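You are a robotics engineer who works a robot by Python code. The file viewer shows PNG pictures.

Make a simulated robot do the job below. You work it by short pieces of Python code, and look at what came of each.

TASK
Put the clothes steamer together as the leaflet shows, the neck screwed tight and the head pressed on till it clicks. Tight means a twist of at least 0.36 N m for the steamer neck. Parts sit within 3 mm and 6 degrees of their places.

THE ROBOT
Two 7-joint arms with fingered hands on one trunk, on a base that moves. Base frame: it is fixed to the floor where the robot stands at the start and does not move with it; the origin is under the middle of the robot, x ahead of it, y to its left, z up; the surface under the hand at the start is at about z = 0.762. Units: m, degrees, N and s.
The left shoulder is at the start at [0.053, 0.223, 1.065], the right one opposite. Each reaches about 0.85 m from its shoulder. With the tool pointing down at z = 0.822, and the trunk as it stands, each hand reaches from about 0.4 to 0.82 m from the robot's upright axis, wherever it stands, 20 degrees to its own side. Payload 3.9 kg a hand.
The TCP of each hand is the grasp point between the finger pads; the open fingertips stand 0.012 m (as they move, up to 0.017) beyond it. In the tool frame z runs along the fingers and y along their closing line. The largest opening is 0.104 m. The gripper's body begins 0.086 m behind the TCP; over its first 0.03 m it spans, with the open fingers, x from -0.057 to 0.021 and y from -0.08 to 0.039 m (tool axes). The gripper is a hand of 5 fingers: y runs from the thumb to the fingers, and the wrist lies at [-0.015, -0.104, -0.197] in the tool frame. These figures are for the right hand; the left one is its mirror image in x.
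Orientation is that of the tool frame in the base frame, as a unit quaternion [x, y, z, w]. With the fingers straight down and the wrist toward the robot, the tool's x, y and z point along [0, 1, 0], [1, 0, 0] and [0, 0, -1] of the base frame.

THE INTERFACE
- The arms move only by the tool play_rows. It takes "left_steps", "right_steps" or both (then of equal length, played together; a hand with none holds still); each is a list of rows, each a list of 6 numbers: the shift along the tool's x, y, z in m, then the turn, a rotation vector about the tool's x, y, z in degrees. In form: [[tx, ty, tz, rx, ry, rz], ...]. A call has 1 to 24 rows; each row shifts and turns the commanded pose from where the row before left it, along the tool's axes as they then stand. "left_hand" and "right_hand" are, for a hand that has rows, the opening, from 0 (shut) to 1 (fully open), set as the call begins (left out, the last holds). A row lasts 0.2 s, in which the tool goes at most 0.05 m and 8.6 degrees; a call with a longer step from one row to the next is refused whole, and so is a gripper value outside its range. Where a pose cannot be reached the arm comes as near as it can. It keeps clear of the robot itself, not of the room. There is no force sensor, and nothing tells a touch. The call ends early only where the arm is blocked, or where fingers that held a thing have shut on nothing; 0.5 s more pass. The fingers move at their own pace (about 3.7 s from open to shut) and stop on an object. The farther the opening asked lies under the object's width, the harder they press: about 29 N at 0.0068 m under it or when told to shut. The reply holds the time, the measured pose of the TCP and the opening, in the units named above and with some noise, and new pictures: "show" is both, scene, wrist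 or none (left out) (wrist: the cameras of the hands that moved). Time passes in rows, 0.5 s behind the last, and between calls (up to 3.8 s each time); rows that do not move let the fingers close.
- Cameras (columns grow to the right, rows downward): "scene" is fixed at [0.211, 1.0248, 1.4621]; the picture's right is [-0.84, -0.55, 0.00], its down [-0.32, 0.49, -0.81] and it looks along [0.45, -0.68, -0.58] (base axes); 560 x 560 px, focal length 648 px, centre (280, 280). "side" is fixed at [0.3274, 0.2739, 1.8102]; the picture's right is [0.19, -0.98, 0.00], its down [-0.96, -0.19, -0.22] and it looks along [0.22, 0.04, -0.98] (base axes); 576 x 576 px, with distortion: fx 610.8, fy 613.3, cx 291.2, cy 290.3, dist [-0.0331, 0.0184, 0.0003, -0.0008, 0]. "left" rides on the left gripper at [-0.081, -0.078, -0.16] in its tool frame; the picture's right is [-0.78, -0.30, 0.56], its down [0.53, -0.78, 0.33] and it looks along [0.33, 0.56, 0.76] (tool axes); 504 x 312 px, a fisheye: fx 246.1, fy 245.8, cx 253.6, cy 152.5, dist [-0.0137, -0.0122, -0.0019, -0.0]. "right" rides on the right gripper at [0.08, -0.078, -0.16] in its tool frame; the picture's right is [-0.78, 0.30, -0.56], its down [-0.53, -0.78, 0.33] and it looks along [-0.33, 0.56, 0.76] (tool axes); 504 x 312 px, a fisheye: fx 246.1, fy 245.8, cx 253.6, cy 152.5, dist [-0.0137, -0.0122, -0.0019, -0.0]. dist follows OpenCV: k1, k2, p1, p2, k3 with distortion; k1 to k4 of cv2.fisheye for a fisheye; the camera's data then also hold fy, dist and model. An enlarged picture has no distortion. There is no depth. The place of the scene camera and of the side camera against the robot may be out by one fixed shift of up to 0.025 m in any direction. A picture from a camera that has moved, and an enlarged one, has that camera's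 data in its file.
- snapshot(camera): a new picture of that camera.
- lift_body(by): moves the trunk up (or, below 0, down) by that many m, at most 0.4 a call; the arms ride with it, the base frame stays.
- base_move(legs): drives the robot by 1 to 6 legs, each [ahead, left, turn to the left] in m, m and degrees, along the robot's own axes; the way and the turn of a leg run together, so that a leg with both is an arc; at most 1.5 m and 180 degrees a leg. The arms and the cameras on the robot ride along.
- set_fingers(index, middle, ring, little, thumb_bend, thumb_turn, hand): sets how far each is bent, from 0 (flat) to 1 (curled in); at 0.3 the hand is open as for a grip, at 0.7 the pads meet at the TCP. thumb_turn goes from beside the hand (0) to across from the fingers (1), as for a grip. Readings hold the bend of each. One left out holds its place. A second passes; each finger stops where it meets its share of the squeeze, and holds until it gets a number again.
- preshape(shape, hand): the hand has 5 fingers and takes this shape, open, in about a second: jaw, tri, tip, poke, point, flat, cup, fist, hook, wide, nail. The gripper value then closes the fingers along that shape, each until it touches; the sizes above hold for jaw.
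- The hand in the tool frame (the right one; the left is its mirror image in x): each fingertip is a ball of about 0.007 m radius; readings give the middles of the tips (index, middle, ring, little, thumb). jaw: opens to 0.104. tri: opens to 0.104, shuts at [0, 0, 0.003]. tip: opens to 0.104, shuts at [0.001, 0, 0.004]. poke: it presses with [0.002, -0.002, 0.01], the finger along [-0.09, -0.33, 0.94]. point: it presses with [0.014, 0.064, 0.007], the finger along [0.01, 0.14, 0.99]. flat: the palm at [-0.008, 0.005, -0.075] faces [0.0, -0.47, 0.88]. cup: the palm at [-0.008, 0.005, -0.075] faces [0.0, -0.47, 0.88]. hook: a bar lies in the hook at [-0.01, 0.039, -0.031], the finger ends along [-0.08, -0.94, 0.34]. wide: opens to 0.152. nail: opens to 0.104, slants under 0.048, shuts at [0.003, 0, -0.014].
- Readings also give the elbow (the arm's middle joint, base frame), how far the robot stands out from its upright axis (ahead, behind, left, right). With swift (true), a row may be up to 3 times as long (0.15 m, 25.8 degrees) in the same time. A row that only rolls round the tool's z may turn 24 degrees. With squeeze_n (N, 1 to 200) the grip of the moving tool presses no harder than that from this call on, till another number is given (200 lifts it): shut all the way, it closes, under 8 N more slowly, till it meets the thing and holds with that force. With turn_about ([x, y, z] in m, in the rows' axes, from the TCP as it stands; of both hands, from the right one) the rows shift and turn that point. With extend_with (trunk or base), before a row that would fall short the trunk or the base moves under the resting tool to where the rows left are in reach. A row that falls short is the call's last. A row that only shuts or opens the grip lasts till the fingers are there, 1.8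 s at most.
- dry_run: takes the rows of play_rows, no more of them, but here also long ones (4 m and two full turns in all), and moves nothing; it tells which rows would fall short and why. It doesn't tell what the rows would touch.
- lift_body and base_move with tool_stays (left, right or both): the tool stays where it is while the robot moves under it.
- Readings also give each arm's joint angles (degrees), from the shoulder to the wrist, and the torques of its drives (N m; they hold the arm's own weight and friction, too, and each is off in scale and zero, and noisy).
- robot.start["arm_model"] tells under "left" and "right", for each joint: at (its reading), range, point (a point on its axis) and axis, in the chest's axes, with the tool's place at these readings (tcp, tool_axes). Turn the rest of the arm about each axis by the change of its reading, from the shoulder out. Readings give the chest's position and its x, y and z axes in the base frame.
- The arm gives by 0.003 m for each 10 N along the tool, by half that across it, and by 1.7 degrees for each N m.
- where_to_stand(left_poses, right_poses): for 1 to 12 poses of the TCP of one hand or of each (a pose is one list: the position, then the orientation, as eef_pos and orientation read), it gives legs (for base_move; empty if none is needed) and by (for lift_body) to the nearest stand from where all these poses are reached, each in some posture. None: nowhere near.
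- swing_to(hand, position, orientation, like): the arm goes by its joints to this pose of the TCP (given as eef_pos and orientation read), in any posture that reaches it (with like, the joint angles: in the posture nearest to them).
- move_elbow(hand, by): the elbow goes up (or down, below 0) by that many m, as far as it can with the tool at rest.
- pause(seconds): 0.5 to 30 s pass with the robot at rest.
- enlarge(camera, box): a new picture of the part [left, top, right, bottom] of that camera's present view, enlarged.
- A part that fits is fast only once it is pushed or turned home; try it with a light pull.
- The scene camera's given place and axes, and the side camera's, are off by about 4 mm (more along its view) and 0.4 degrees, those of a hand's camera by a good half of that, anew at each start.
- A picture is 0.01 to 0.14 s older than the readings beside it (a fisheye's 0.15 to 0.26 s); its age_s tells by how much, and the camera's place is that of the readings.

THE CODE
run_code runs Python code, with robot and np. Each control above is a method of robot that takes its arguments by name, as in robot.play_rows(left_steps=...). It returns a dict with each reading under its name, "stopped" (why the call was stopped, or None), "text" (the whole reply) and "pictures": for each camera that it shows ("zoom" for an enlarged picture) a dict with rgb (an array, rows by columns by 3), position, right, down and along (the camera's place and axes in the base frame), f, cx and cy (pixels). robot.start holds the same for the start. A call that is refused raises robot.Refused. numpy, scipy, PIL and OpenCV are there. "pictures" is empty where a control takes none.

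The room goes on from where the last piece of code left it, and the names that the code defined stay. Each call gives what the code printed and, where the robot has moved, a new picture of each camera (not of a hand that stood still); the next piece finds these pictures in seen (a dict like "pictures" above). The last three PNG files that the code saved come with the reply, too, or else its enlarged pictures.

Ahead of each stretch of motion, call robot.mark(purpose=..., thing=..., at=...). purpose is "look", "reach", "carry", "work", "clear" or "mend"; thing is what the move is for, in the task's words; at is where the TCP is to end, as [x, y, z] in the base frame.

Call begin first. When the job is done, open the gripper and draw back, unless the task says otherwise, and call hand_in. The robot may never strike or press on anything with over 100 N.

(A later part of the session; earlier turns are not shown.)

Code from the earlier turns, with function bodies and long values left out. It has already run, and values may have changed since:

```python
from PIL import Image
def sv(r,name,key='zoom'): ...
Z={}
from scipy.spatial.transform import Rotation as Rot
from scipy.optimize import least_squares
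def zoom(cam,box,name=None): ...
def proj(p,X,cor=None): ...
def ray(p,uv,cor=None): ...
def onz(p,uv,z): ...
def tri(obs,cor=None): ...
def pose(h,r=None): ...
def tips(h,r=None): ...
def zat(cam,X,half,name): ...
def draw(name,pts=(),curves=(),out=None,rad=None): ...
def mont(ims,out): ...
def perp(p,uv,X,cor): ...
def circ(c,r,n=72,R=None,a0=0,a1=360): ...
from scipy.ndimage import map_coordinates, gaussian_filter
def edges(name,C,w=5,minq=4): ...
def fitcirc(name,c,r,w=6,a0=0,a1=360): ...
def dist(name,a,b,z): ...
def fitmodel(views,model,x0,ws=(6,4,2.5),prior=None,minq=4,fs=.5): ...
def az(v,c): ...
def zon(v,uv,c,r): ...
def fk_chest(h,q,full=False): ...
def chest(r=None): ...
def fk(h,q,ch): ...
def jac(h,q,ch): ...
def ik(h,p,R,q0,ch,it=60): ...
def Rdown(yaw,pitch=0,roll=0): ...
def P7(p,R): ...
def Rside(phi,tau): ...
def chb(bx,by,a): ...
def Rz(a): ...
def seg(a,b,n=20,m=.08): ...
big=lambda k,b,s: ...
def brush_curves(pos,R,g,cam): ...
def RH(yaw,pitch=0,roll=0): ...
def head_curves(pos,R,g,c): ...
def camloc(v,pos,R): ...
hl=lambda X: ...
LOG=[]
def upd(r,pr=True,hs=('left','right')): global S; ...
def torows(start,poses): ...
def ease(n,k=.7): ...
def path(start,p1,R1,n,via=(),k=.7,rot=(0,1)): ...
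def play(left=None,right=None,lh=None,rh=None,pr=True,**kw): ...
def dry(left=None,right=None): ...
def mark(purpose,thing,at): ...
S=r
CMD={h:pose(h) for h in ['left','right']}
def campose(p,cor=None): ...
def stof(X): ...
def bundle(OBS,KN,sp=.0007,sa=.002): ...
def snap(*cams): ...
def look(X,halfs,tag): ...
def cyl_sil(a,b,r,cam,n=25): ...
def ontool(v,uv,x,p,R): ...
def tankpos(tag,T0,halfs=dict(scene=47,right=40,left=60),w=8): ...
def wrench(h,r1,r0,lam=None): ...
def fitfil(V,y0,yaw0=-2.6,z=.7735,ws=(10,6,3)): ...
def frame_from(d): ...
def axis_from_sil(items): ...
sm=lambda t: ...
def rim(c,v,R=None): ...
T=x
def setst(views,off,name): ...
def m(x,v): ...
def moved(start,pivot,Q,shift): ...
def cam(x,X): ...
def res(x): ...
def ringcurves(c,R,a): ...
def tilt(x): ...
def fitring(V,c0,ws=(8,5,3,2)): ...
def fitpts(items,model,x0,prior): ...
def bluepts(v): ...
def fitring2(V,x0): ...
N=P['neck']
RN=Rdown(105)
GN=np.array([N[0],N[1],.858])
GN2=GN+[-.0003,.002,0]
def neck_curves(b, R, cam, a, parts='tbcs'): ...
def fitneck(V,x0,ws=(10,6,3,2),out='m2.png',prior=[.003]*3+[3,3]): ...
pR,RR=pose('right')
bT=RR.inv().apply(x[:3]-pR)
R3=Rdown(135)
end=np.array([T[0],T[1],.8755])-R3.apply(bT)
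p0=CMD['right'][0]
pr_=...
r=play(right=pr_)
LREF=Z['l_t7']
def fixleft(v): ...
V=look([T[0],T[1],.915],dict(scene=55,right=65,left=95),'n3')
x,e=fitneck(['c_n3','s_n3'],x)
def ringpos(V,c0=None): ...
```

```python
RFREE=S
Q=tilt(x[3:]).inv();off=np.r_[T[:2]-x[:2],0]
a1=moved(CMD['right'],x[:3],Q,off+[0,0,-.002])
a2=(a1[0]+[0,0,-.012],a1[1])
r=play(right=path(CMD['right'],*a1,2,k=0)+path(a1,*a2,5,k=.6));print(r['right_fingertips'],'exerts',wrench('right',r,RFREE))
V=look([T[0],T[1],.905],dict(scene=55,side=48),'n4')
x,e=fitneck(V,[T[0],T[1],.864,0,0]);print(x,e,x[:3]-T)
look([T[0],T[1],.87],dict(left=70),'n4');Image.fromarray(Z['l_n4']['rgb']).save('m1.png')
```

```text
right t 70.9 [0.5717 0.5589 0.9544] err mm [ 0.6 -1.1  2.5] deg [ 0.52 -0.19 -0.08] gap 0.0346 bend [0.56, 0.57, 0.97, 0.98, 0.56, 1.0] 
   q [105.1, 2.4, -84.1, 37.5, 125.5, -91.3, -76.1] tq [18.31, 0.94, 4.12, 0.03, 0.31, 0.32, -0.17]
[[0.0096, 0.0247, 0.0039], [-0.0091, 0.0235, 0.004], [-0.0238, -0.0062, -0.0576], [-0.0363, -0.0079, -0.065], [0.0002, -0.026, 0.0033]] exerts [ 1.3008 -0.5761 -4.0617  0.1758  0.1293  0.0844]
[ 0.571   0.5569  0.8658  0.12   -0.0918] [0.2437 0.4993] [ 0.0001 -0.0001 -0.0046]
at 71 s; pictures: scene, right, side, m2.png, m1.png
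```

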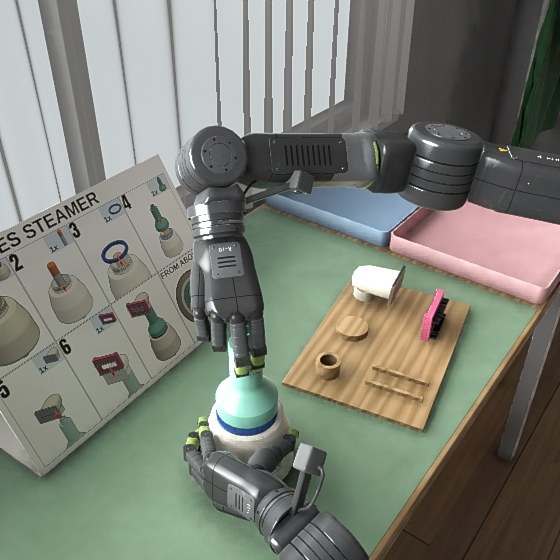

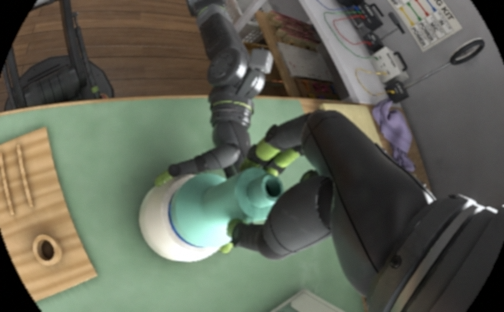

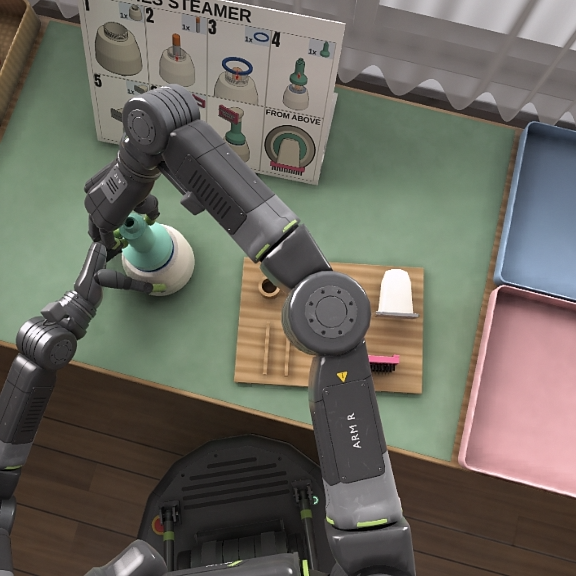

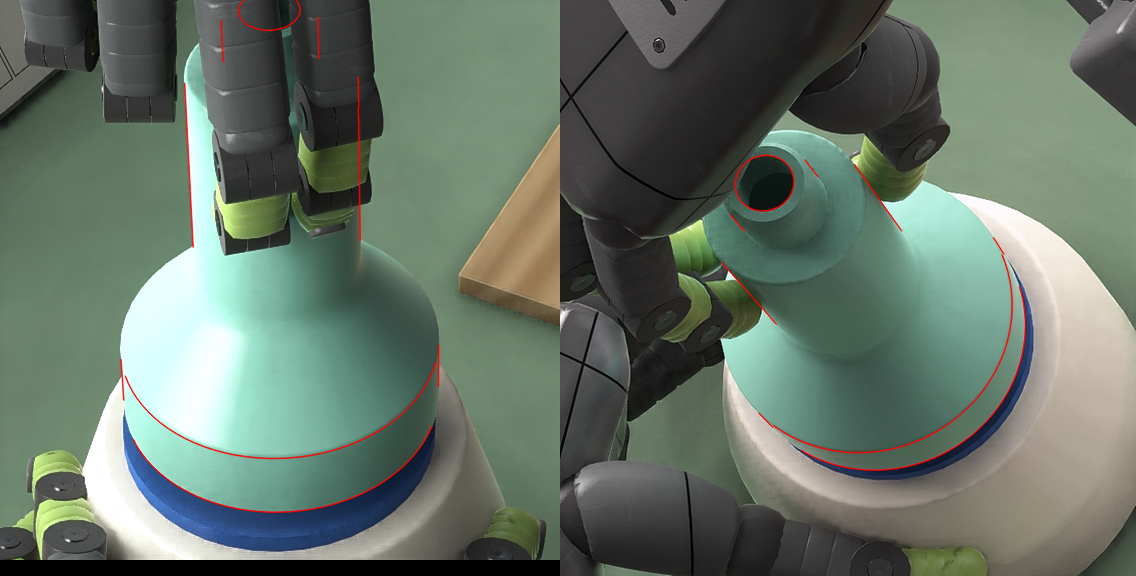

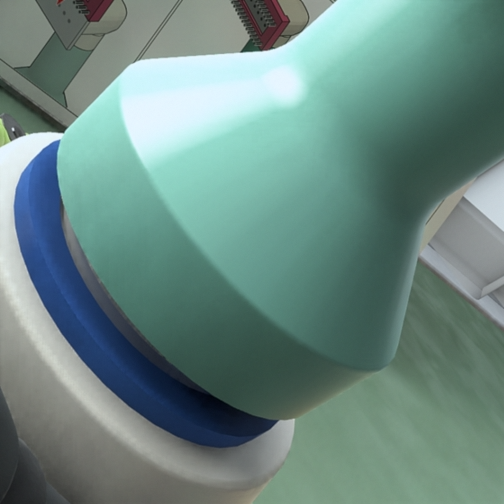

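```python
look([T[0]-.056,T[1]+.019,.80],dict(left=40),'max0')
def stroke(y0,y1,z1,n,xy=None,k=.25):
    p0,R0=CMD['right'];s=ease(n,k);xy=T[:2] if xy is None else xy
    dR=(Rdown(y0).inv()*R0).as_rotvec();o=np.r_[p0[:2]-xy,0]
    return [(np.r_[xy,p0[2]+(z1-p0[2])*a]+o*max(0,1-2*a),Rdown(y0+(y1-y0)*a)*Rot.from_rotvec(dR*max(0,1-2*a))) for a in s]
z0=CMD['right'][0][2]
pr_=stroke(135,-45,z0-.003,24);print(np.linalg.norm(np.array(torows(CMD['right'],pr_))[:,3:],axis=1).max())
mark('work','steamer neck',pr_[-1][0])
r=play(right=pr_);print(r['right_fingertips']);upd(r,hs=('left',))
def neckcheck(tag,z0,side=True):
    V=look([T[0],T[1],.90],dict(scene=55,side=48) if side else dict(scene=55),tag)
    x,e=fitneck(V,[T[0],T[1],z0,0,0],ws=(12,8,4,2),prior=[.003]*3+[3,3] if side else [.00002,.00002,.003,.02,.02]);print('neck',x,e,x[:3]-T)
    look([T[0],T[1],.87],dict(left=70),tag);look([T[0]-.056,T[1]+.019,.80],dict(left=40),'max')
    mont([Z['l_'+tag]['rgb'],Z['l_max0']['rgb'],Z['l_max']['rgb']],'m1.png');return x
xn=neckcheck('n5',.863,False)
```

```text
8.431387516355787
right t 76.3 [0.5696 0.5555 0.9512] err mm [-1.3 -1.5  2.3] deg [ 0.21  0.09 -0.23] gap 0.034 bend [0.57, 0.59, 0.98, 0.99, 0.57, 1.0] 
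   q [115.1, -9.8, -101.9, 54.9, 81.6, -109.5, 123.0] tq [17.69, 3.16, 4.27, -2.72, -1.29, -0.22, 0.22]
[[0.0089, 0.0251, 0.0029], [-0.0091, 0.0218, 0.003], [-0.0255, -0.0067, -0.0595], [-0.0376, -0.008, -0.0657], [-0.0019, -0.0262, 0.0024]]
left t 76.3 [0.5768 0.5653 0.8228] err mm [ 0.6 -0.   4.8] deg [ 0.02 -0.82 -0.35] gap 0.1064 bend [0.34, 0.34, 0.34, 0.38, 0.2, 0.96] 
   q [32.2, 25.6, -31.2, 97.6, 55.6, -27.4, 59.4] tq [8.99, 4.99, 5.82, 1.39, -0.52, 0.18, 0.01]
neck [ 0.5709  0.557   0.8655 -0.002   0.0029] [0.4409 0.8387] [ 0.      0.     -0.0049]
at 76 s; pictures: scene, right, side, m2.png, m1.png
```

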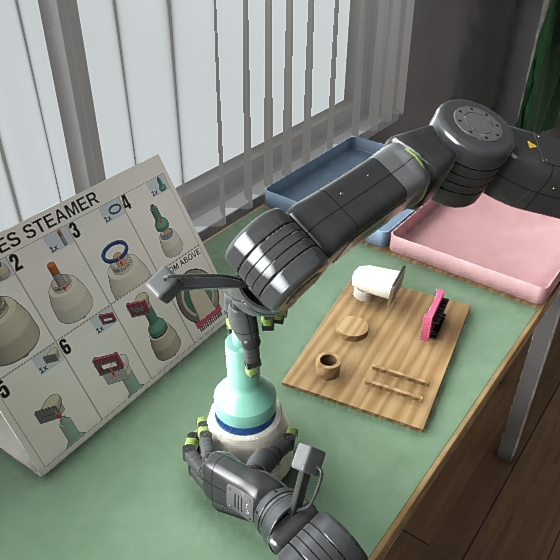

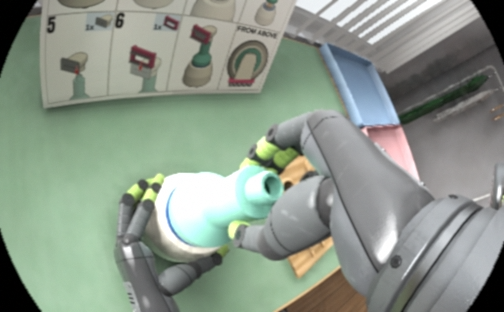

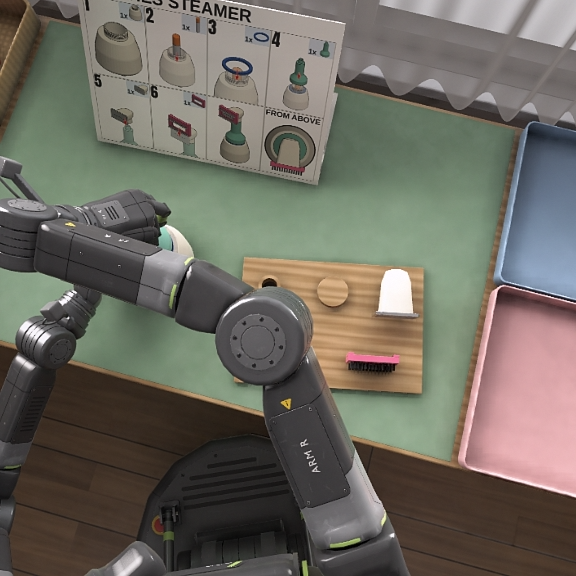

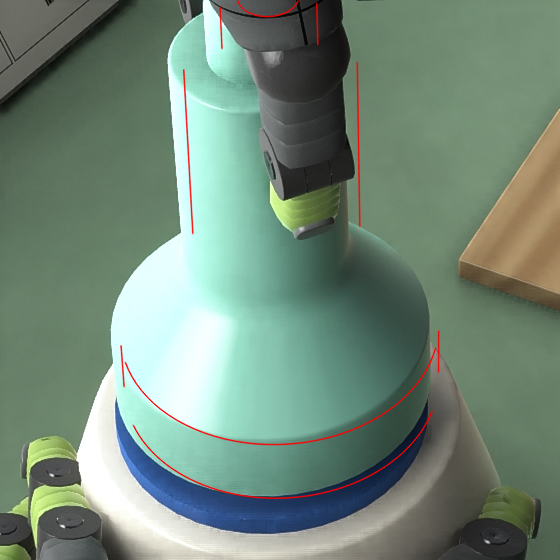

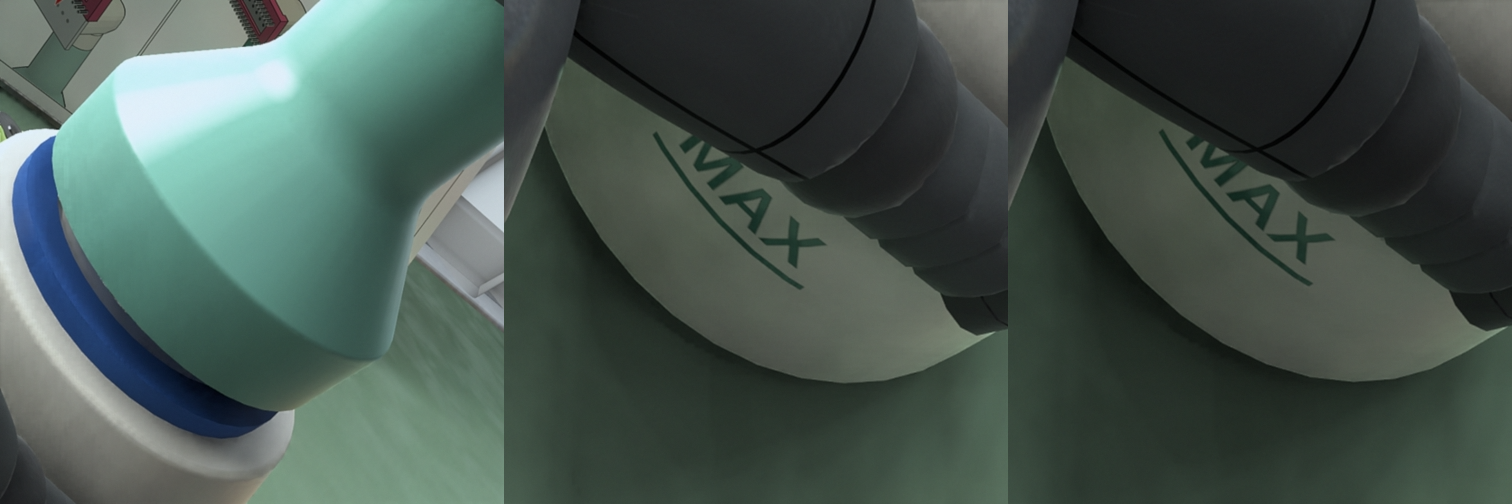

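```python
def gapmeas(v,c0=None,g0=.008,show=None):
    a=az(v,T);c0=np.array([T[0],T[1],.857]) if c0 is None else c0;cam=campose(Z[v])[0]
    def m(x,v):
        b=np.array([x[0],x[1],c0[2]+x[2]]);rc=np.array([x[0]+x[3],x[1]+x[4],c0[2]])
        return [circ(rc-[0,0,.0054],.039,60,None,a-72,a+72),circ(b,.039,60,None,a-70,a+70),circ(b+[0,0,.0185],.039,40,None,a-70,a+70)]+cyl_sil(b+[0,0,.002],b+[0,0,.017],.039,cam,12)
    x,e=fitmodel([v],m,[c0[0],c0[1],g0,.0008,.0005],ws=(14,9,5,3,2),prior=[.003,.003,.003,.0001,.0001])
    return x,e,draw(v,curves=m(x,v))
ims=[]
for v,c in (('c_n4',None),('c_n5',np.array([.574,.556,.857])),('l_n4',np.array([.573,.558,.857])),('l_n5',np.array([.575,.559,.857]))):
    x,e,im=gapmeas(v,c);print(v,x,e);ims.append(im)
mont(ims,'m1.png');mont(ims[1:],'m2.png')
print('L change',wrench('left',LOG[-1],LOG[-2]))
zat('right',CMD['right'][0]+[0,0,.02],50,'r_n5')
```

```text
c_n4 [0.5709 0.5568 0.0087 0.0008 0.0003] [0.2281 0.2706]
c_n5 [0.5732 0.5576 0.0083 0.0008 0.    ] [0.2438 0.5262]
l_n4 [ 0.5709  0.5586  0.0067 -0.0013  0.0016] [0.2483 0.5543]
l_n5 [0.5715 0.5602 0.0079 0.0005 0.0005] [0.4499 0.8885]
L change [0. 0. 0. 0. 0. 0.]
at 76 s; pictures: m2.png
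```

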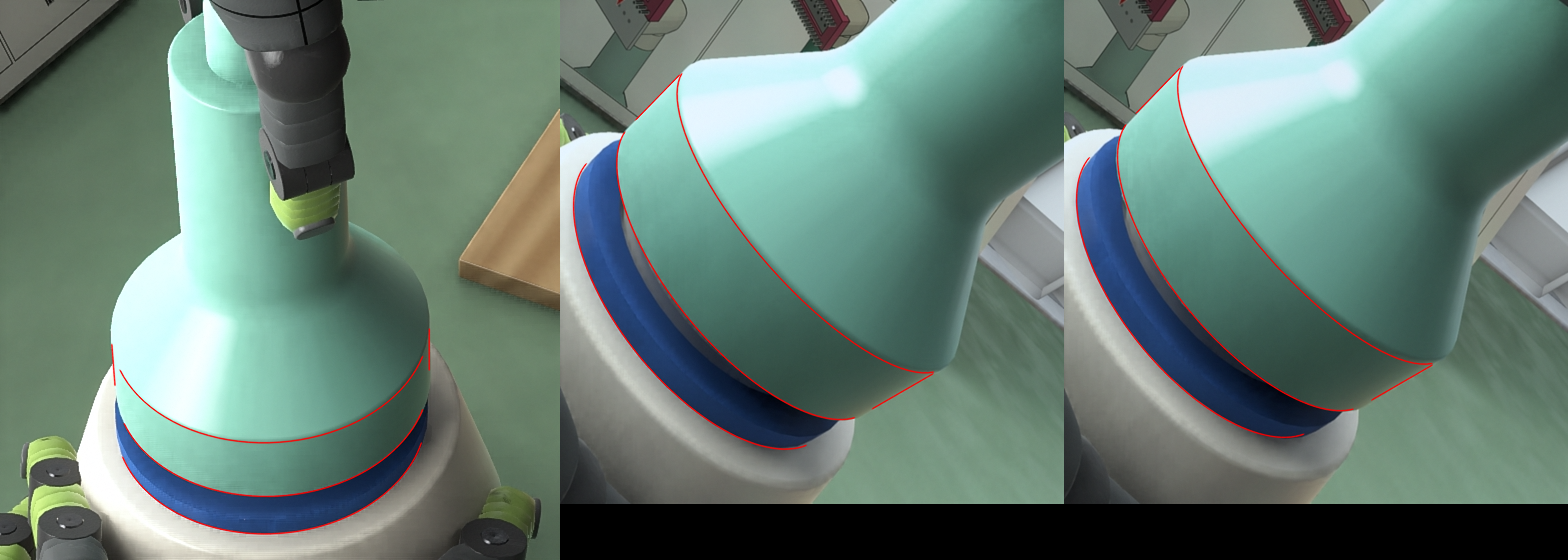

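```python
def hp(im,s=6,g=14):
    a=im.astype(float).mean(2);return np.repeat(np.clip(128+g*(gaussian_filter(a,.7)-gaussian_filter(a,s)),0,255).astype(np.uint8)[...,None],3,2)
mont([hp(Z[v]['rgb']) for v in ('l_n4','l_n5','c_n4')],'m1.png')
mont([hp(Z[v]['rgb']) for v in ('r_n3','r_n5','c_n5')],'m2.png')
U=[];[U.append(r_) for r_ in LOG if not any(r_ is u for u in U)]
for r_ in U[-9:]:print(r_['time_s'],r_['left_joint torques'],r_['left_eef_pos'],r_['left_fingertips'][4],r_['chest position'])
print('L change',wrench('left',U[-1],U[-2]))
def greg(h,r_):
    p,R,pts=fk(h,r_[h+'_joint angles'],chest(r_));g=np.array([0,0,9.81])
    M=[(pts[3][0],3),(pts[5][0],5),(pts[6][0],6),(p,7),(p+R@[.08,-.078,-.16],7),(p+R@[0,.04,-.08],7)]
    A=np.array([[a@np.cross(c-o,g) if j<k else 0 for c,k in M] for j,(o,a) in enumerate(pts)]);return A
free=[robot.start]+U[:-2]
A=np.array([greg('right',r_) for r_ in free]);Y=np.array([r_['right_joint torques'] for r_ in free]);sg=np.array([.6,.6,.4,.4,.12,.1,.06])
s=least_squares(lambda x:np.r_[(((A@x[:6])*(1+x[6:13])+x[13:20]-Y)/sg).ravel(),x[6:13]/.05,x[13:20]/sg,x[:6]/5],np.r_[2,1,.5,.2,.05,.05,np.zeros(14)],loss='soft_l1');GM=s.x;print(GM)
def ext(r_):return np.array(r_['right_joint torques'])-((greg('right',r_)@GM[:6])*(1+GM[6:13])+GM[13:20])
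print('rms',np.std([ext(r_) for r_ in free],0))
def rw(r_):
    p,R,J,_=jac('right',r_['right_joint angles'],chest(r_));A=J.T/sg[:,None];pri=np.diag(1/np.array([20,20,40,.3,.3,1]))
    return np.linalg.lstsq(np.vstack([A,pri]),np.r_[ext(r_)/sg,np.zeros(6)],rcond=None)[0].round(2)
for r_ in U[-7:]:print(r_['time_s'],ext(r_).round(2),rw(r_))
```

```text
53.1 [11.93, 4.74, 7.31, 2.1, -0.32, 1.2, 0.06] [0.5759, 0.5644, 0.8225] [-0.0006, -0.0654, -0.002] [0.0522, 0.3424, 1.0709]
54.8 [12.04, 4.93, 6.05, 2.35, -0.22, 1.1, 0.07] [0.5759, 0.5644, 0.8225] [-0.0006, -0.0654, -0.002] [0.0517, 0.3421, 1.071]
57.3 [11.77, 4.67, 6.76, 2.27, -0.49, 0.92, 0.08] [0.5759, 0.5643, 0.8225] [-0.0006, -0.0654, -0.002] [0.0521, 0.3424, 1.0709]
61.2 [11.94, 4.22, 6.52, 2.34, -0.28, 1.08, 0.1] [0.5761, 0.5641, 0.8225] [-0.0006, -0.0654, -0.002] [0.0514, 0.3403, 1.0708]
62.7 [11.43, 3.82, 6.79, 2.8, -0.29, 1.02, 0.12] [0.5761, 0.5641, 0.8225] [-0.0006, -0.0654, -0.002] [0.0514, 0.3404, 1.0708]
63.6 [11.31, 4.84, 6.02, 2.36, -0.25, 0.98, 0.07] [0.5761, 0.5641, 0.8225] [-0.0006, -0.0654, -0.002] [0.0515, 0.3403, 1.0708]
69.0 [11.82, 4.91, 7.01, 2.24, -0.25, 1.11, 0.1] [0.5761, 0.5645, 0.8225] [-0.0006, -0.0654, -0.002] [0.0534, 0.3432, 1.0714]
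70.9 [11.75, 4.38, 7.07, 1.79, -0.35, 0.93, 0.15] [0.5759, 0.5644, 0.8224] [-0.0006, -0.0654, -0.002] [0.0529, 0.3431, 1.0714]
76.3 [8.99, 4.99, 5.82, 1.39, -0.52, 0.18, 0.01] [0.5768, 0.5653, 0.8228] [-0.0025, -0.0653, -0.001] [0.0506, 0.3411, 1.0722]
L change [-4.632  -0.4023 -2.7592  0.0384 -0.0739  0.2891]
[ 2.6105  0.965   0.7594  0.1177 -0.0876  0.323   0.0007  0.0012  0.0076 -0.0165 -0.0222  0.034  -0.0026  0.0982  0.0182  0.3613  0.284  -0.0297
  0.0206 -0.0129]
rms [0.6538 0.371  0.4521 0.2011 0.1079 0.0785 0.0414]
57.3 [ 0.19 -0.33 -0.11  0.04  0.05 -0.08 -0.01] [-0.34 -0.07  0.13 -0.08 -0.02 -0.03]
61.2 [-0.4  -0.64  0.03  0.03 -0.01  0.05 -0.04] [ 0.36  0.93 -0.6  -0.07  0.05  0.08]
62.7 [-0.16  0.12 -0.08  0.06 -0.11 -0.06  0.03] [-0.22 -0.23 -0.22 -0.06 -0.05 -0.06]
63.6 [ 0.83  0.47 -0.05 -0.1   0.14 -0.08  0.08] [-0.44 -0.89  1.17  0.06  0.02 -0.07]
69.0 [ 0.03 -0.27  0.41  0.2  -0.    0.04  0.02] [-0.33  0.36  0.32 -0.05 -0.07 -0.03]
70.9 [-1.65  0.48 -1.29 -0.3  -0.42  0.09 -0.15] [ 1.27  0.01 -3.61  0.09  0.08  0.08]
76.3 [-0.05  0.86 -0.7  -0.9  -0.65  0.22  0.24] [ 3.38  0.76 -0.79 -0.08 -0.06 -0.17]
at 76 s; pictures: m1.png, m2.png
```

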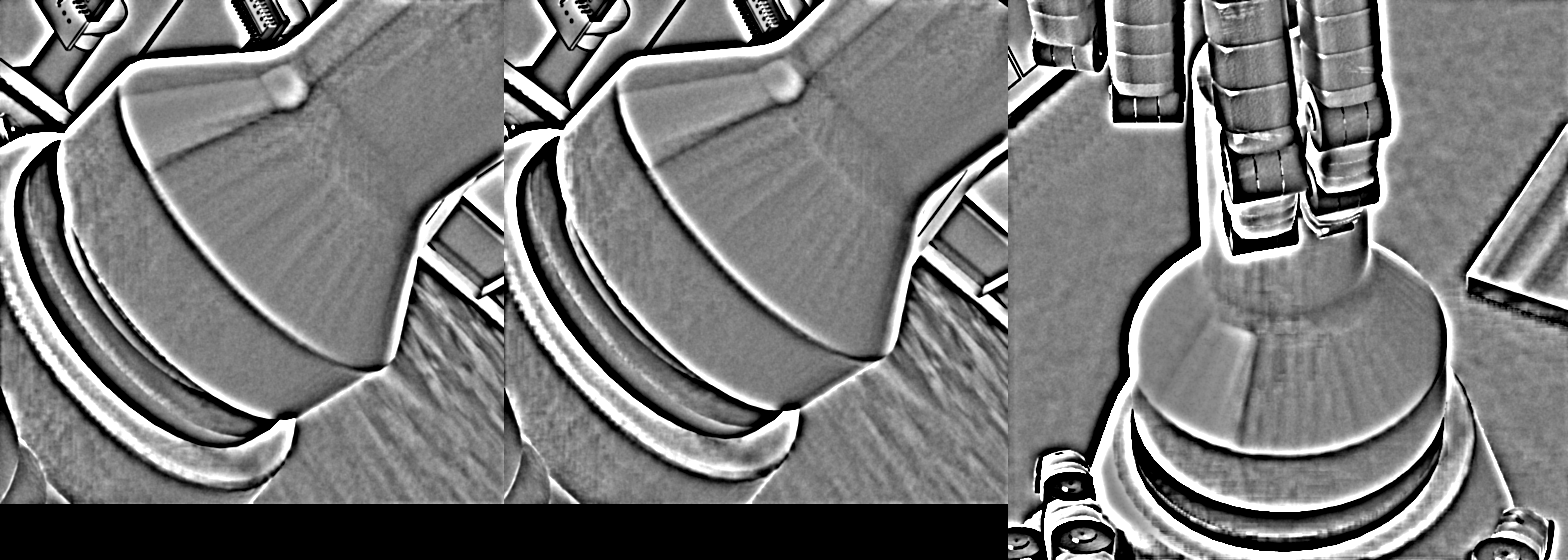

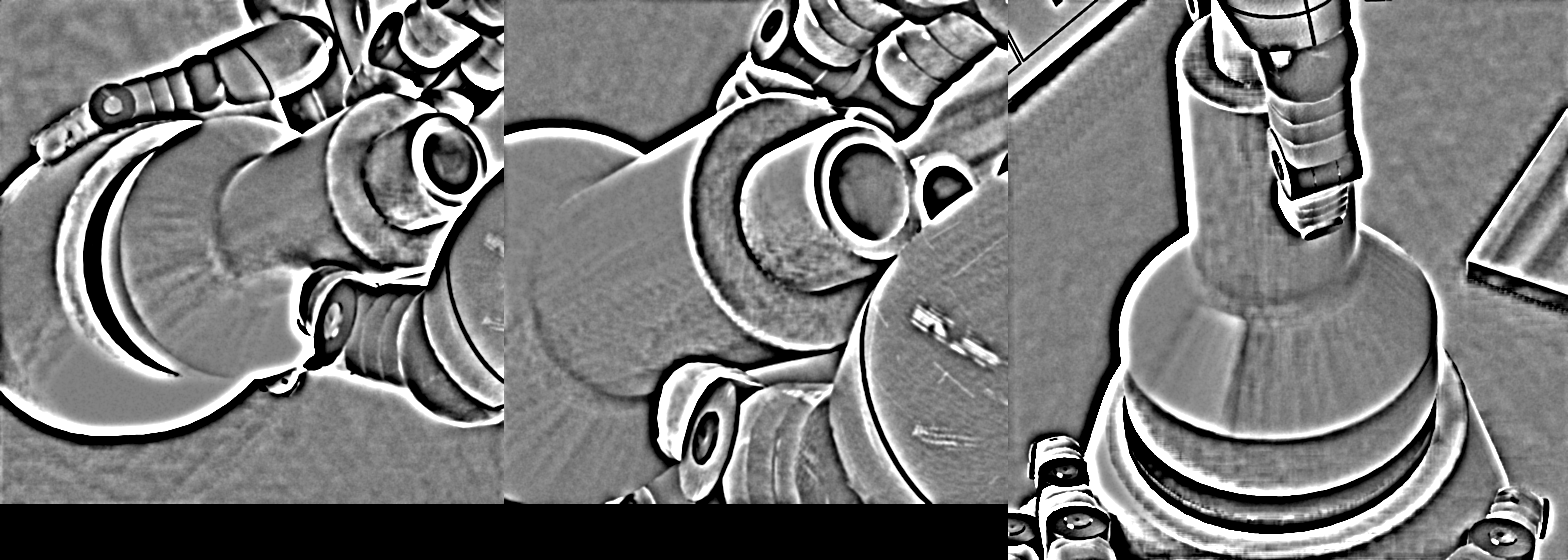

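```python
def windback(y0,y1,z1,xy,n=11):
    p0=CMD['right'][0];p1=np.r_[xy,z1]
    return [(p0,Rdown(y0))]+[(p0+(p1-p0)*a,Rdown(y0+(y1-y0)*a)) for a in ease(n,.85)]
pr_=windback(-45,130,.951,T[:2]+[.001,.001]);print(np.array(torows(CMD['right'],pr_))[:,5])
mark('work','steamer neck',pr_[-1][0])
try:
    r=play(right=pr_,rh=.54,squeeze_n=200)
except robot.Refused as ex: print(ex)
print(rw(S));upd(S,hs=('left',))
xn=neckcheck('n6',.865);print(gapmeas('c_n6',np.r_[xn[:2],.857])[:2])
```

```text
[  0.      -5.8509 -11.8858 -16.5796 -19.9324 -21.944  -22.6146 -21.944  -19.9324 -16.5796 -11.8858  -5.8509]
right t 80.3 [0.5713 0.5567 0.9537] err mm [-0.6 -1.3  2.7] deg [0.18 0.19 0.13] gap 0.0564 bend [0.49, 0.49, 0.95, 0.96, 0.48, 1.0] 
   q [101.2, 5.5, -74.9, 44.1, 116.0, -89.6, -68.3] tq [20.6, -0.61, 5.57, 1.4, 0.57, 0.41, -0.03]
[-0.15  0.96  0.3  -0.21 -0.17  0.01]
left t 80.3 [0.5749 0.5646 0.8212] err mm [-1.3 -0.7  3.2] deg [ 0.26 -0.77 -0.22] gap 0.1049 bend [0.35, 0.34, 0.33, 0.38, 0.38, 0.97] 
   q [31.8, 25.6, -30.9, 98.0, 55.0, -27.5, 59.7] tq [10.65, 5.7, 5.97, 1.56, -0.32, 0.56, 0.02]
neck [ 0.5716  0.5576  0.8651  0.0681 -0.0531] [0.2086 0.4116] [ 0.0008  0.0006 -0.0053]
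(array([0.5717, 0.5575, 0.0079, 0.0008, 0.0005]), array([0.1869, 0.3061]))
at 80 s; pictures: scene, right, side, m2.png, m1.png
```

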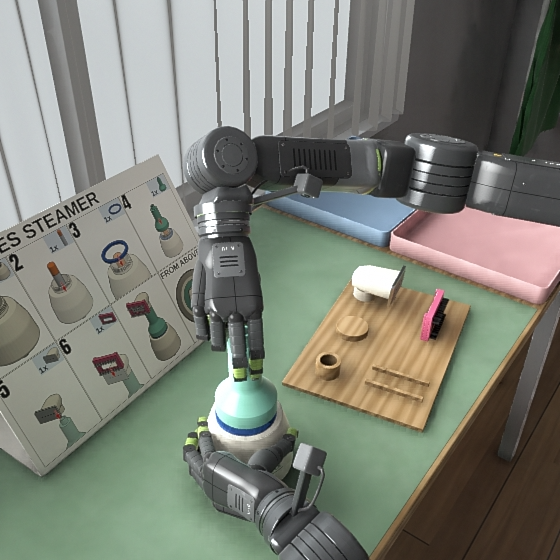

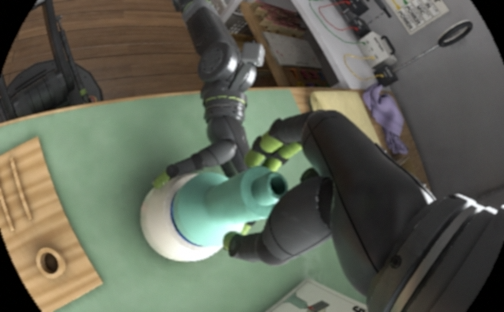

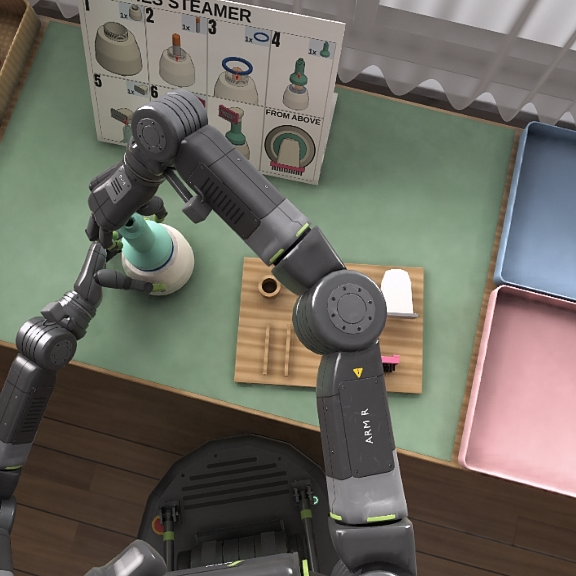

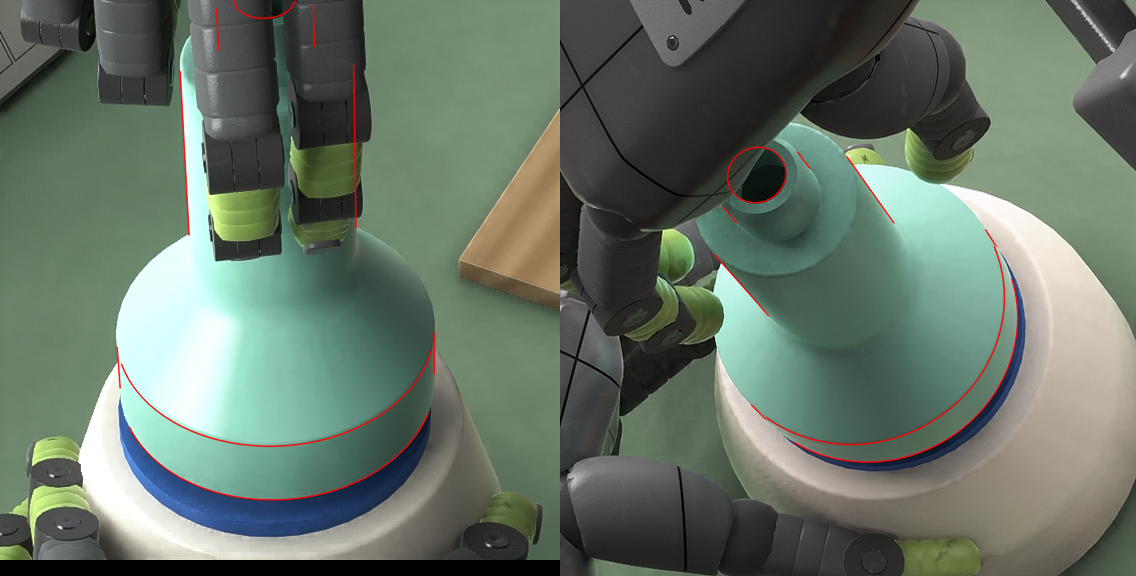

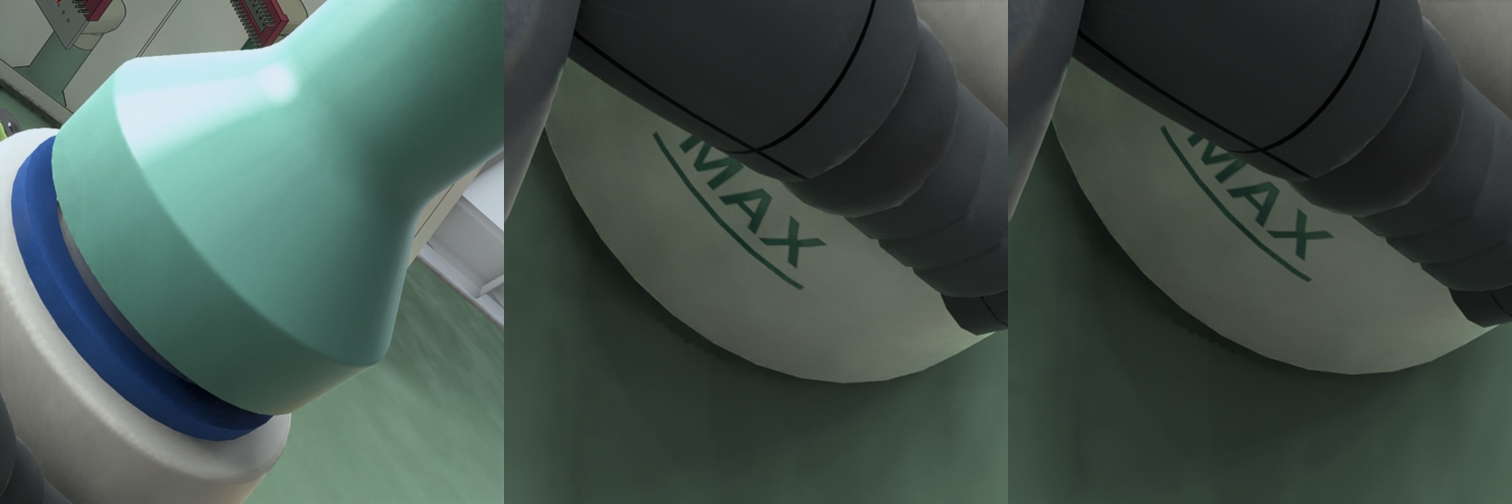

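```python
T[:2]=xn[:2]
z0=CMD['right'][0][2];AX=T[:2]+[0,.0005]
hold=[CMD['right']]*3
pr_=hold+stroke(130,-45,z0-.003,21,xy=AX,k=.05);print(np.linalg.norm(np.array(torows(CMD['right'],pr_))[:,3:],axis=1).max())
r=play(right=pr_,rh=.305);print(r['right_fingertips'],rw(r));upd(S,hs=('left',))
look([T[0],T[1],.90],dict(scene=55),'n7');x,e,im=gapmeas('c_n7',np.r_[T[:2]+[.001,0],.857],.006);print(x,e)
look([T[0],T[1],.87],dict(left=70),'n7');look([.5709-.056,.557+.019,.80],dict(left=40),'max');mont([im,Z['l_n7']['rgb'],Z['l_max']['rgb']],'m1.png')
```

```text
8.541194255479976
right t 86.3 [0.5714 0.5589 0.9523] err mm [-0.2  0.8  4.3] deg [-0.02 -0.26  0.28] gap 0.0335 bend [0.58, 0.58, 1.0, 1.0, 0.57, 1.0] 
   q [113.9, -9.7, -99.7, 54.8, 78.6, -110.5, 122.3] tq [17.2, 4.6, 3.36, -2.09, -0.99, -1.36, -0.09]
[[0.0093, 0.0238, 0.004], [-0.0077, 0.0232, 0.004], [-0.0247, -0.0048, -0.0663], [-0.0364, -0.0057, -0.0704], [-0.0004, -0.0257, 0.0025]] [ 1.69 -5.28 -1.45  0.   -0.04  0.05]
left t 86.3 [0.5766 0.5653 0.8226] err mm [ 0.4 -0.   4.6] deg [ 0.35 -0.93 -0.21] gap 0.1044 bend [0.35, 0.34, 0.33, 0.38, 0.38, 0.96] 
   q [32.0, 25.4, -31.1, 97.7, 54.9, -27.4, 59.6] tq [9.08, 5.63, 5.39, 1.05, -0.16, 0.29, 0.03]
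[0.5734 0.5575 0.0065 0.0008 0.0005] [0.2403 0.4765]
at 86 s; pictures: scene, right, side, m1.png
```

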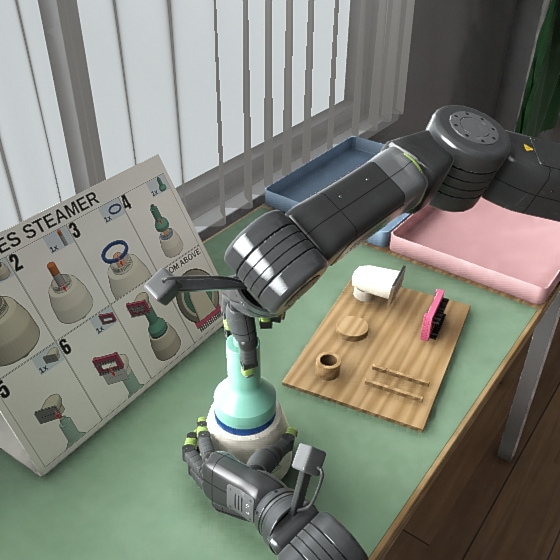

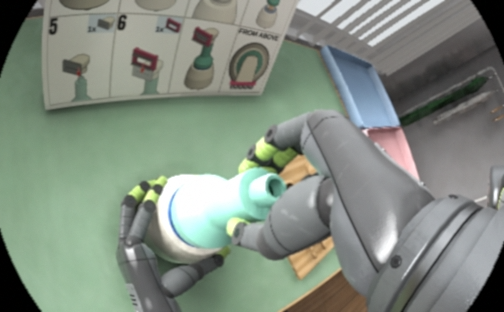

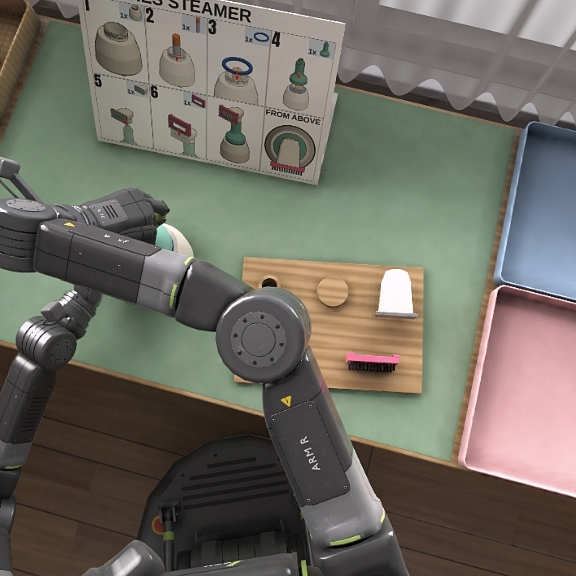

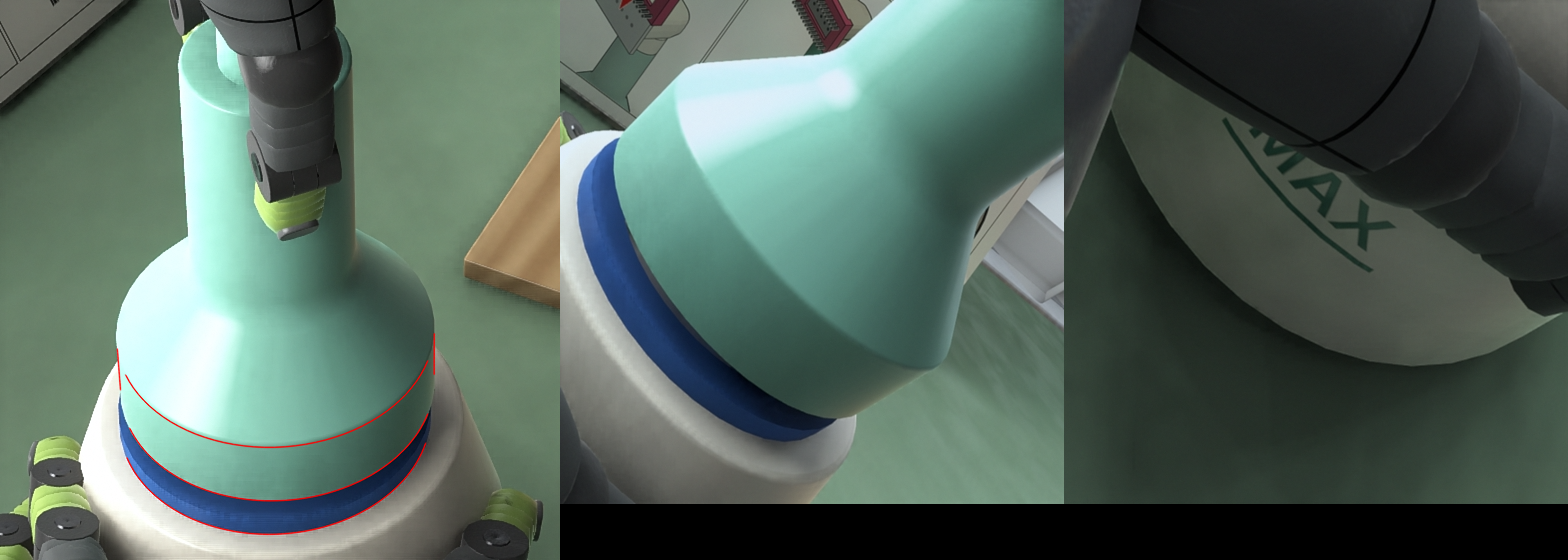

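```python
gap=.0065
def cycle(tag,y_from=-45,y_to=-45,n=13):
    global gap,xn
    pr_=windback(y_from,130,.943+gap,T[:2]+[0,.0005]);mark('work','steamer neck',pr_[-1][0])
    r=play(right=pr_,rh=.5,pr=False)
    if r['stopped']:return False
    V=look([T[0],T[1],.90],dict(scene=55,side=48),tag);xn,e=fitneck(V,[T[0],T[1],.857+gap,0,0],ws=(12,8,4,2));print('neck free',xn,e)
    assert np.linalg.norm(xn[:2]-T[:2])<.003
    T[:2]=xn[:2];z0=CMD['right'][0][2]
    r=play(right=[CMD['right']]*3+stroke(130,y_to,z0-.0022*(130-y_to)/175,n,xy=T[:2]+[-.0005,.0005],k=.8),rh=.305)
    look([T[0],T[1],.90],dict(scene=55),tag+'b');x,e,im=gapmeas('c_'+tag+'b',np.r_[T[:2]+[.001,0],.857],gap-.0014);print('gap',x[:3],e,'wrench',rw(r),r['right_fingertips'],'L',r['left_joint torques'])
    look([T[0],T[1],.87],dict(left=70),tag);look([.5709-.056,.557+.019,.80],dict(left=40),'max');mont([im,Z['l_'+tag]['rgb'],Z['l_max']['rgb']],'m1.png')
    ok=(gap-x[2]>.001) and not r['stopped'] and rw(r)[5]>-.25;gap=x[2];return ok
for tag in ('n8','n9'):
    if not cycle(tag):break
```

```text
neck free [ 0.5726  0.5582  0.8637  0.1034 -0.0835] [0.2478 0.5059]
right t 94.6 [0.5726 0.5591 0.9514] err mm [0.5 0.4 4.1] deg [-0.19 -0.45 -0.08] gap 0.0336 bend [0.58, 0.58, 1.0, 1.0, 0.56, 1.0] 
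   q [113.1, -9.9, -98.9, 54.2, 77.4, -111.1, 122.2] tq [17.15, 4.01, 3.41, -2.07, -0.96, -1.21, -0.06]
gap [0.5733 0.5585 0.0067] [0.2465 0.4217] wrench [ 1.69 -4.3  -1.71 -0.05 -0.04  0.  ] [[0.0092, 0.0228, 0.0039], [-0.0074, 0.0229, 0.003], [-0.0254, -0.0038, -0.0649], [-0.0368, -0.0039, -0.0703], [0.0001, -0.0263, 0.0024]] L [8.66, 5.95, 4.75, 1.34, -0.16, -0.01, 0.09]
at 95 s; pictures: scene, side, m2.png, m1.png
```

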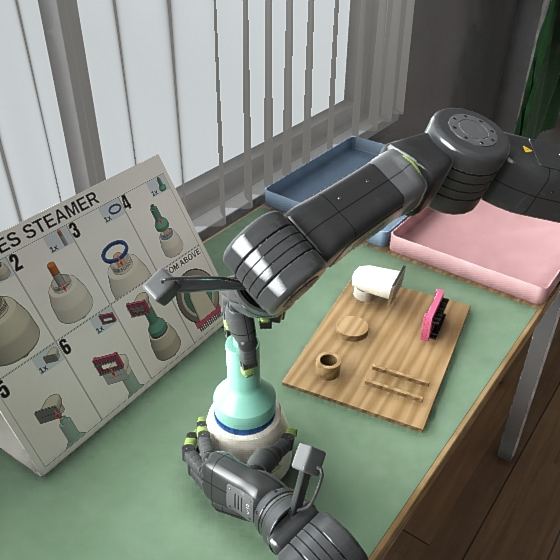

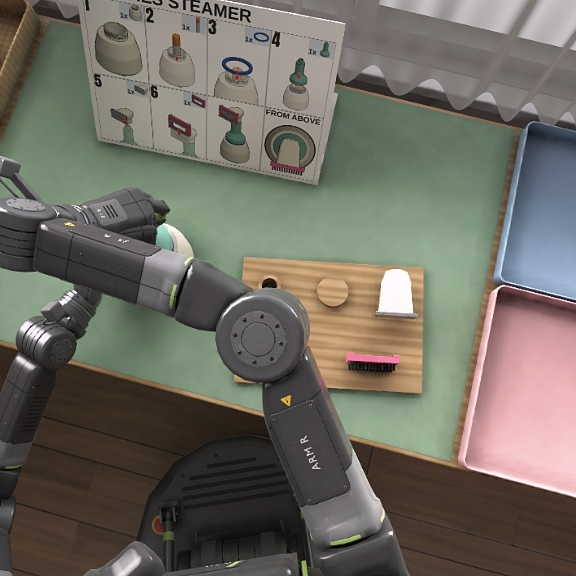

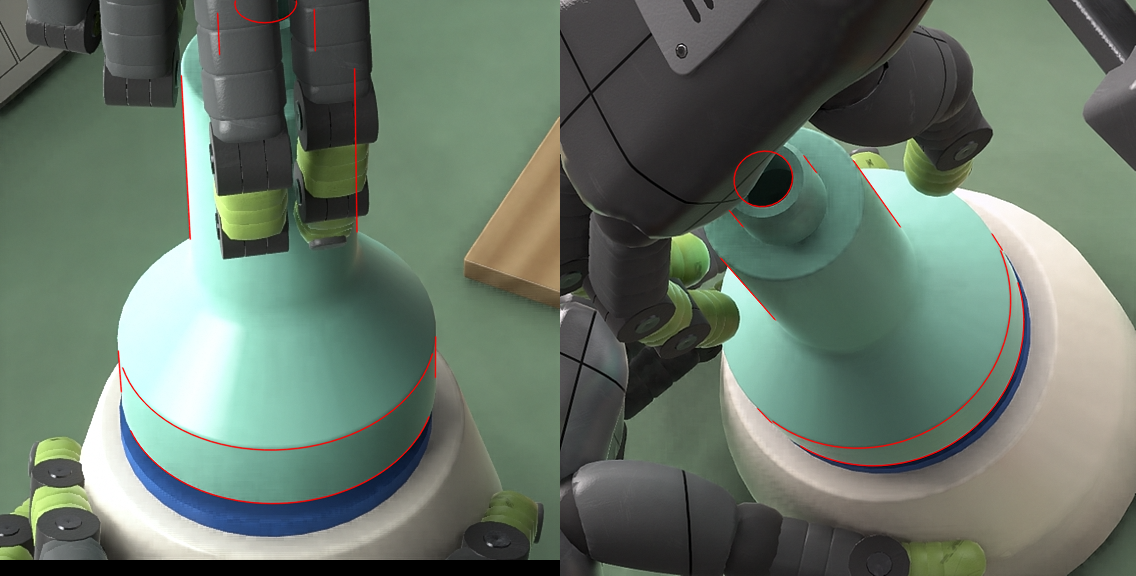

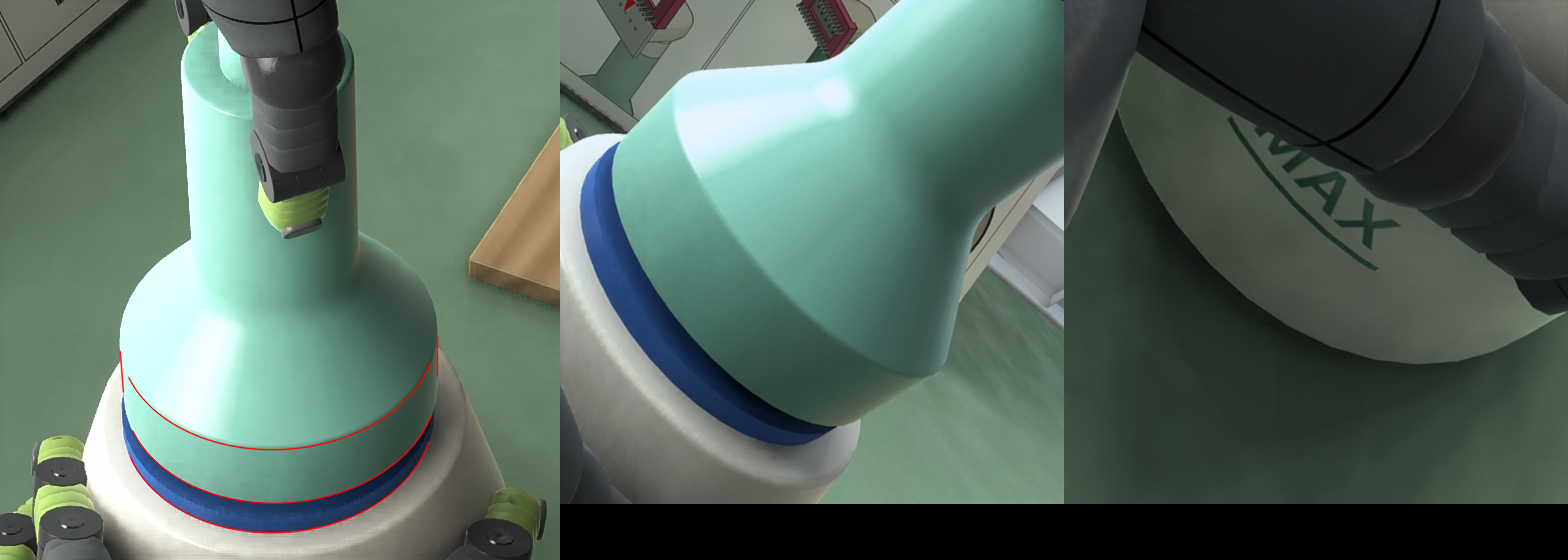

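```python
def gapmeas(v,c0=None,g0=.008):
    a=az(v,T);c0=np.array([T[0],T[1],.857]) if c0 is None else c0;cam=campose(Z[v])[0]
    def m(x,v):
        b=np.array([x[0],x[1],c0[2]+x[2]]);rc=np.array([x[0]+.0008,x[1]+.0005,c0[2]])
        return [circ(rc-[0,0,.0054],.039,60,None,a-72,a+72),circ(b,.039,60,None,a-70,a+70),circ(b+[0,0,.0185],.039,40,None,a-70,a+70)]+cyl_sil(b+[0,0,.002],b+[0,0,.017],.039,cam,12)
    x,e=fitmodel([v],m,[c0[0],c0[1],g0],ws=(8,5,3,2),prior=[.003,.003,.003])
    return x,e,draw(v,curves=m(x,v))
for v,g in (('c_n7',.0065),('c_n8',.0065),('c_n8b',.0051)):
    x,e,_=gapmeas(v,np.r_[T[:2]+[.0005,0],.857],g);print(v,x,e)
gap=x[2]
if gap<.0056:
    for tag in ('n9','n10'):
        if not cycle(tag):break
```

```text
c_n7 [0.5734 0.5574 0.0065] [0.2447 0.4908]
c_n8 [0.5726 0.5579 0.0064] [0.1968 0.2881]
c_n8b [0.5741 0.5573 0.0051] [0.261  0.4891]
neck free [ 0.5729  0.5583  0.8623  0.1428 -0.0928] [0.208  0.4977]
right t 102.6 [0.5729 0.5577 0.9501] err mm [ 0.5 -1.1  4.2] deg [ 0.04 -0.11 -0.08] gap 0.0337 bend [0.58, 0.58, 1.0, 1.0, 0.57, 1.0] 
   q [112.0, -9.7, -96.9, 54.1, 75.3, -112.1, 121.9] tq [16.97, 4.32, 3.61, -1.73, -1.23, -1.22, -0.01]
gap [0.5739 0.5577 0.0036] [0.2513 0.4875] wrench [ 2.14 -4.66 -1.77 -0.04 -0.18  0.04] [[0.0087, 0.0234, 0.0048], [-0.0089, 0.0235, 0.0035], [-0.0249, -0.0041, -0.0656], [-0.0369, -0.0051, -0.0703], [-0.0008, -0.0254, 0.003]] L [8.72, 5.11, 5.46, 1.29, -0.44, -0.06, 0.13]
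neck free [ 0.573   0.5585  0.8608  0.1638 -0.0983] [0.2467 0.5215]
right t 110.9 [0.5721 0.5572 0.9484] err mm [-0.4 -1.8  4. ] deg [-0.02 -0.26  0.28] gap 0.0337 bend [0.57, 0.57, 1.0, 1.0, 0.56, 1.0] 
   q [113.1, -9.7, -98.4, 54.5, 76.9, -111.3, 122.0] tq [17.85, 4.37, 3.3, -2.05, -1.2, -1.43, -0.01]
gap [0.5746 0.5577 0.0022] [0.2436 0.4755] wrench [ 1.76 -5.1  -0.64 -0.07 -0.15 -0.01] [[0.0089, 0.0229, 0.0042], [-0.0092, 0.023, 0.0046], [-0.0257, -0.0059, -0.0662], [-0.0374, -0.0057, -0.0715], [0.0002, -0.0242, 0.0032]] L [8.15, 6.0, 5.51, 1.45, -0.19, 0.09, -0.04]
at 111 s; pictures: scene, side, m2.png, m1.png
```

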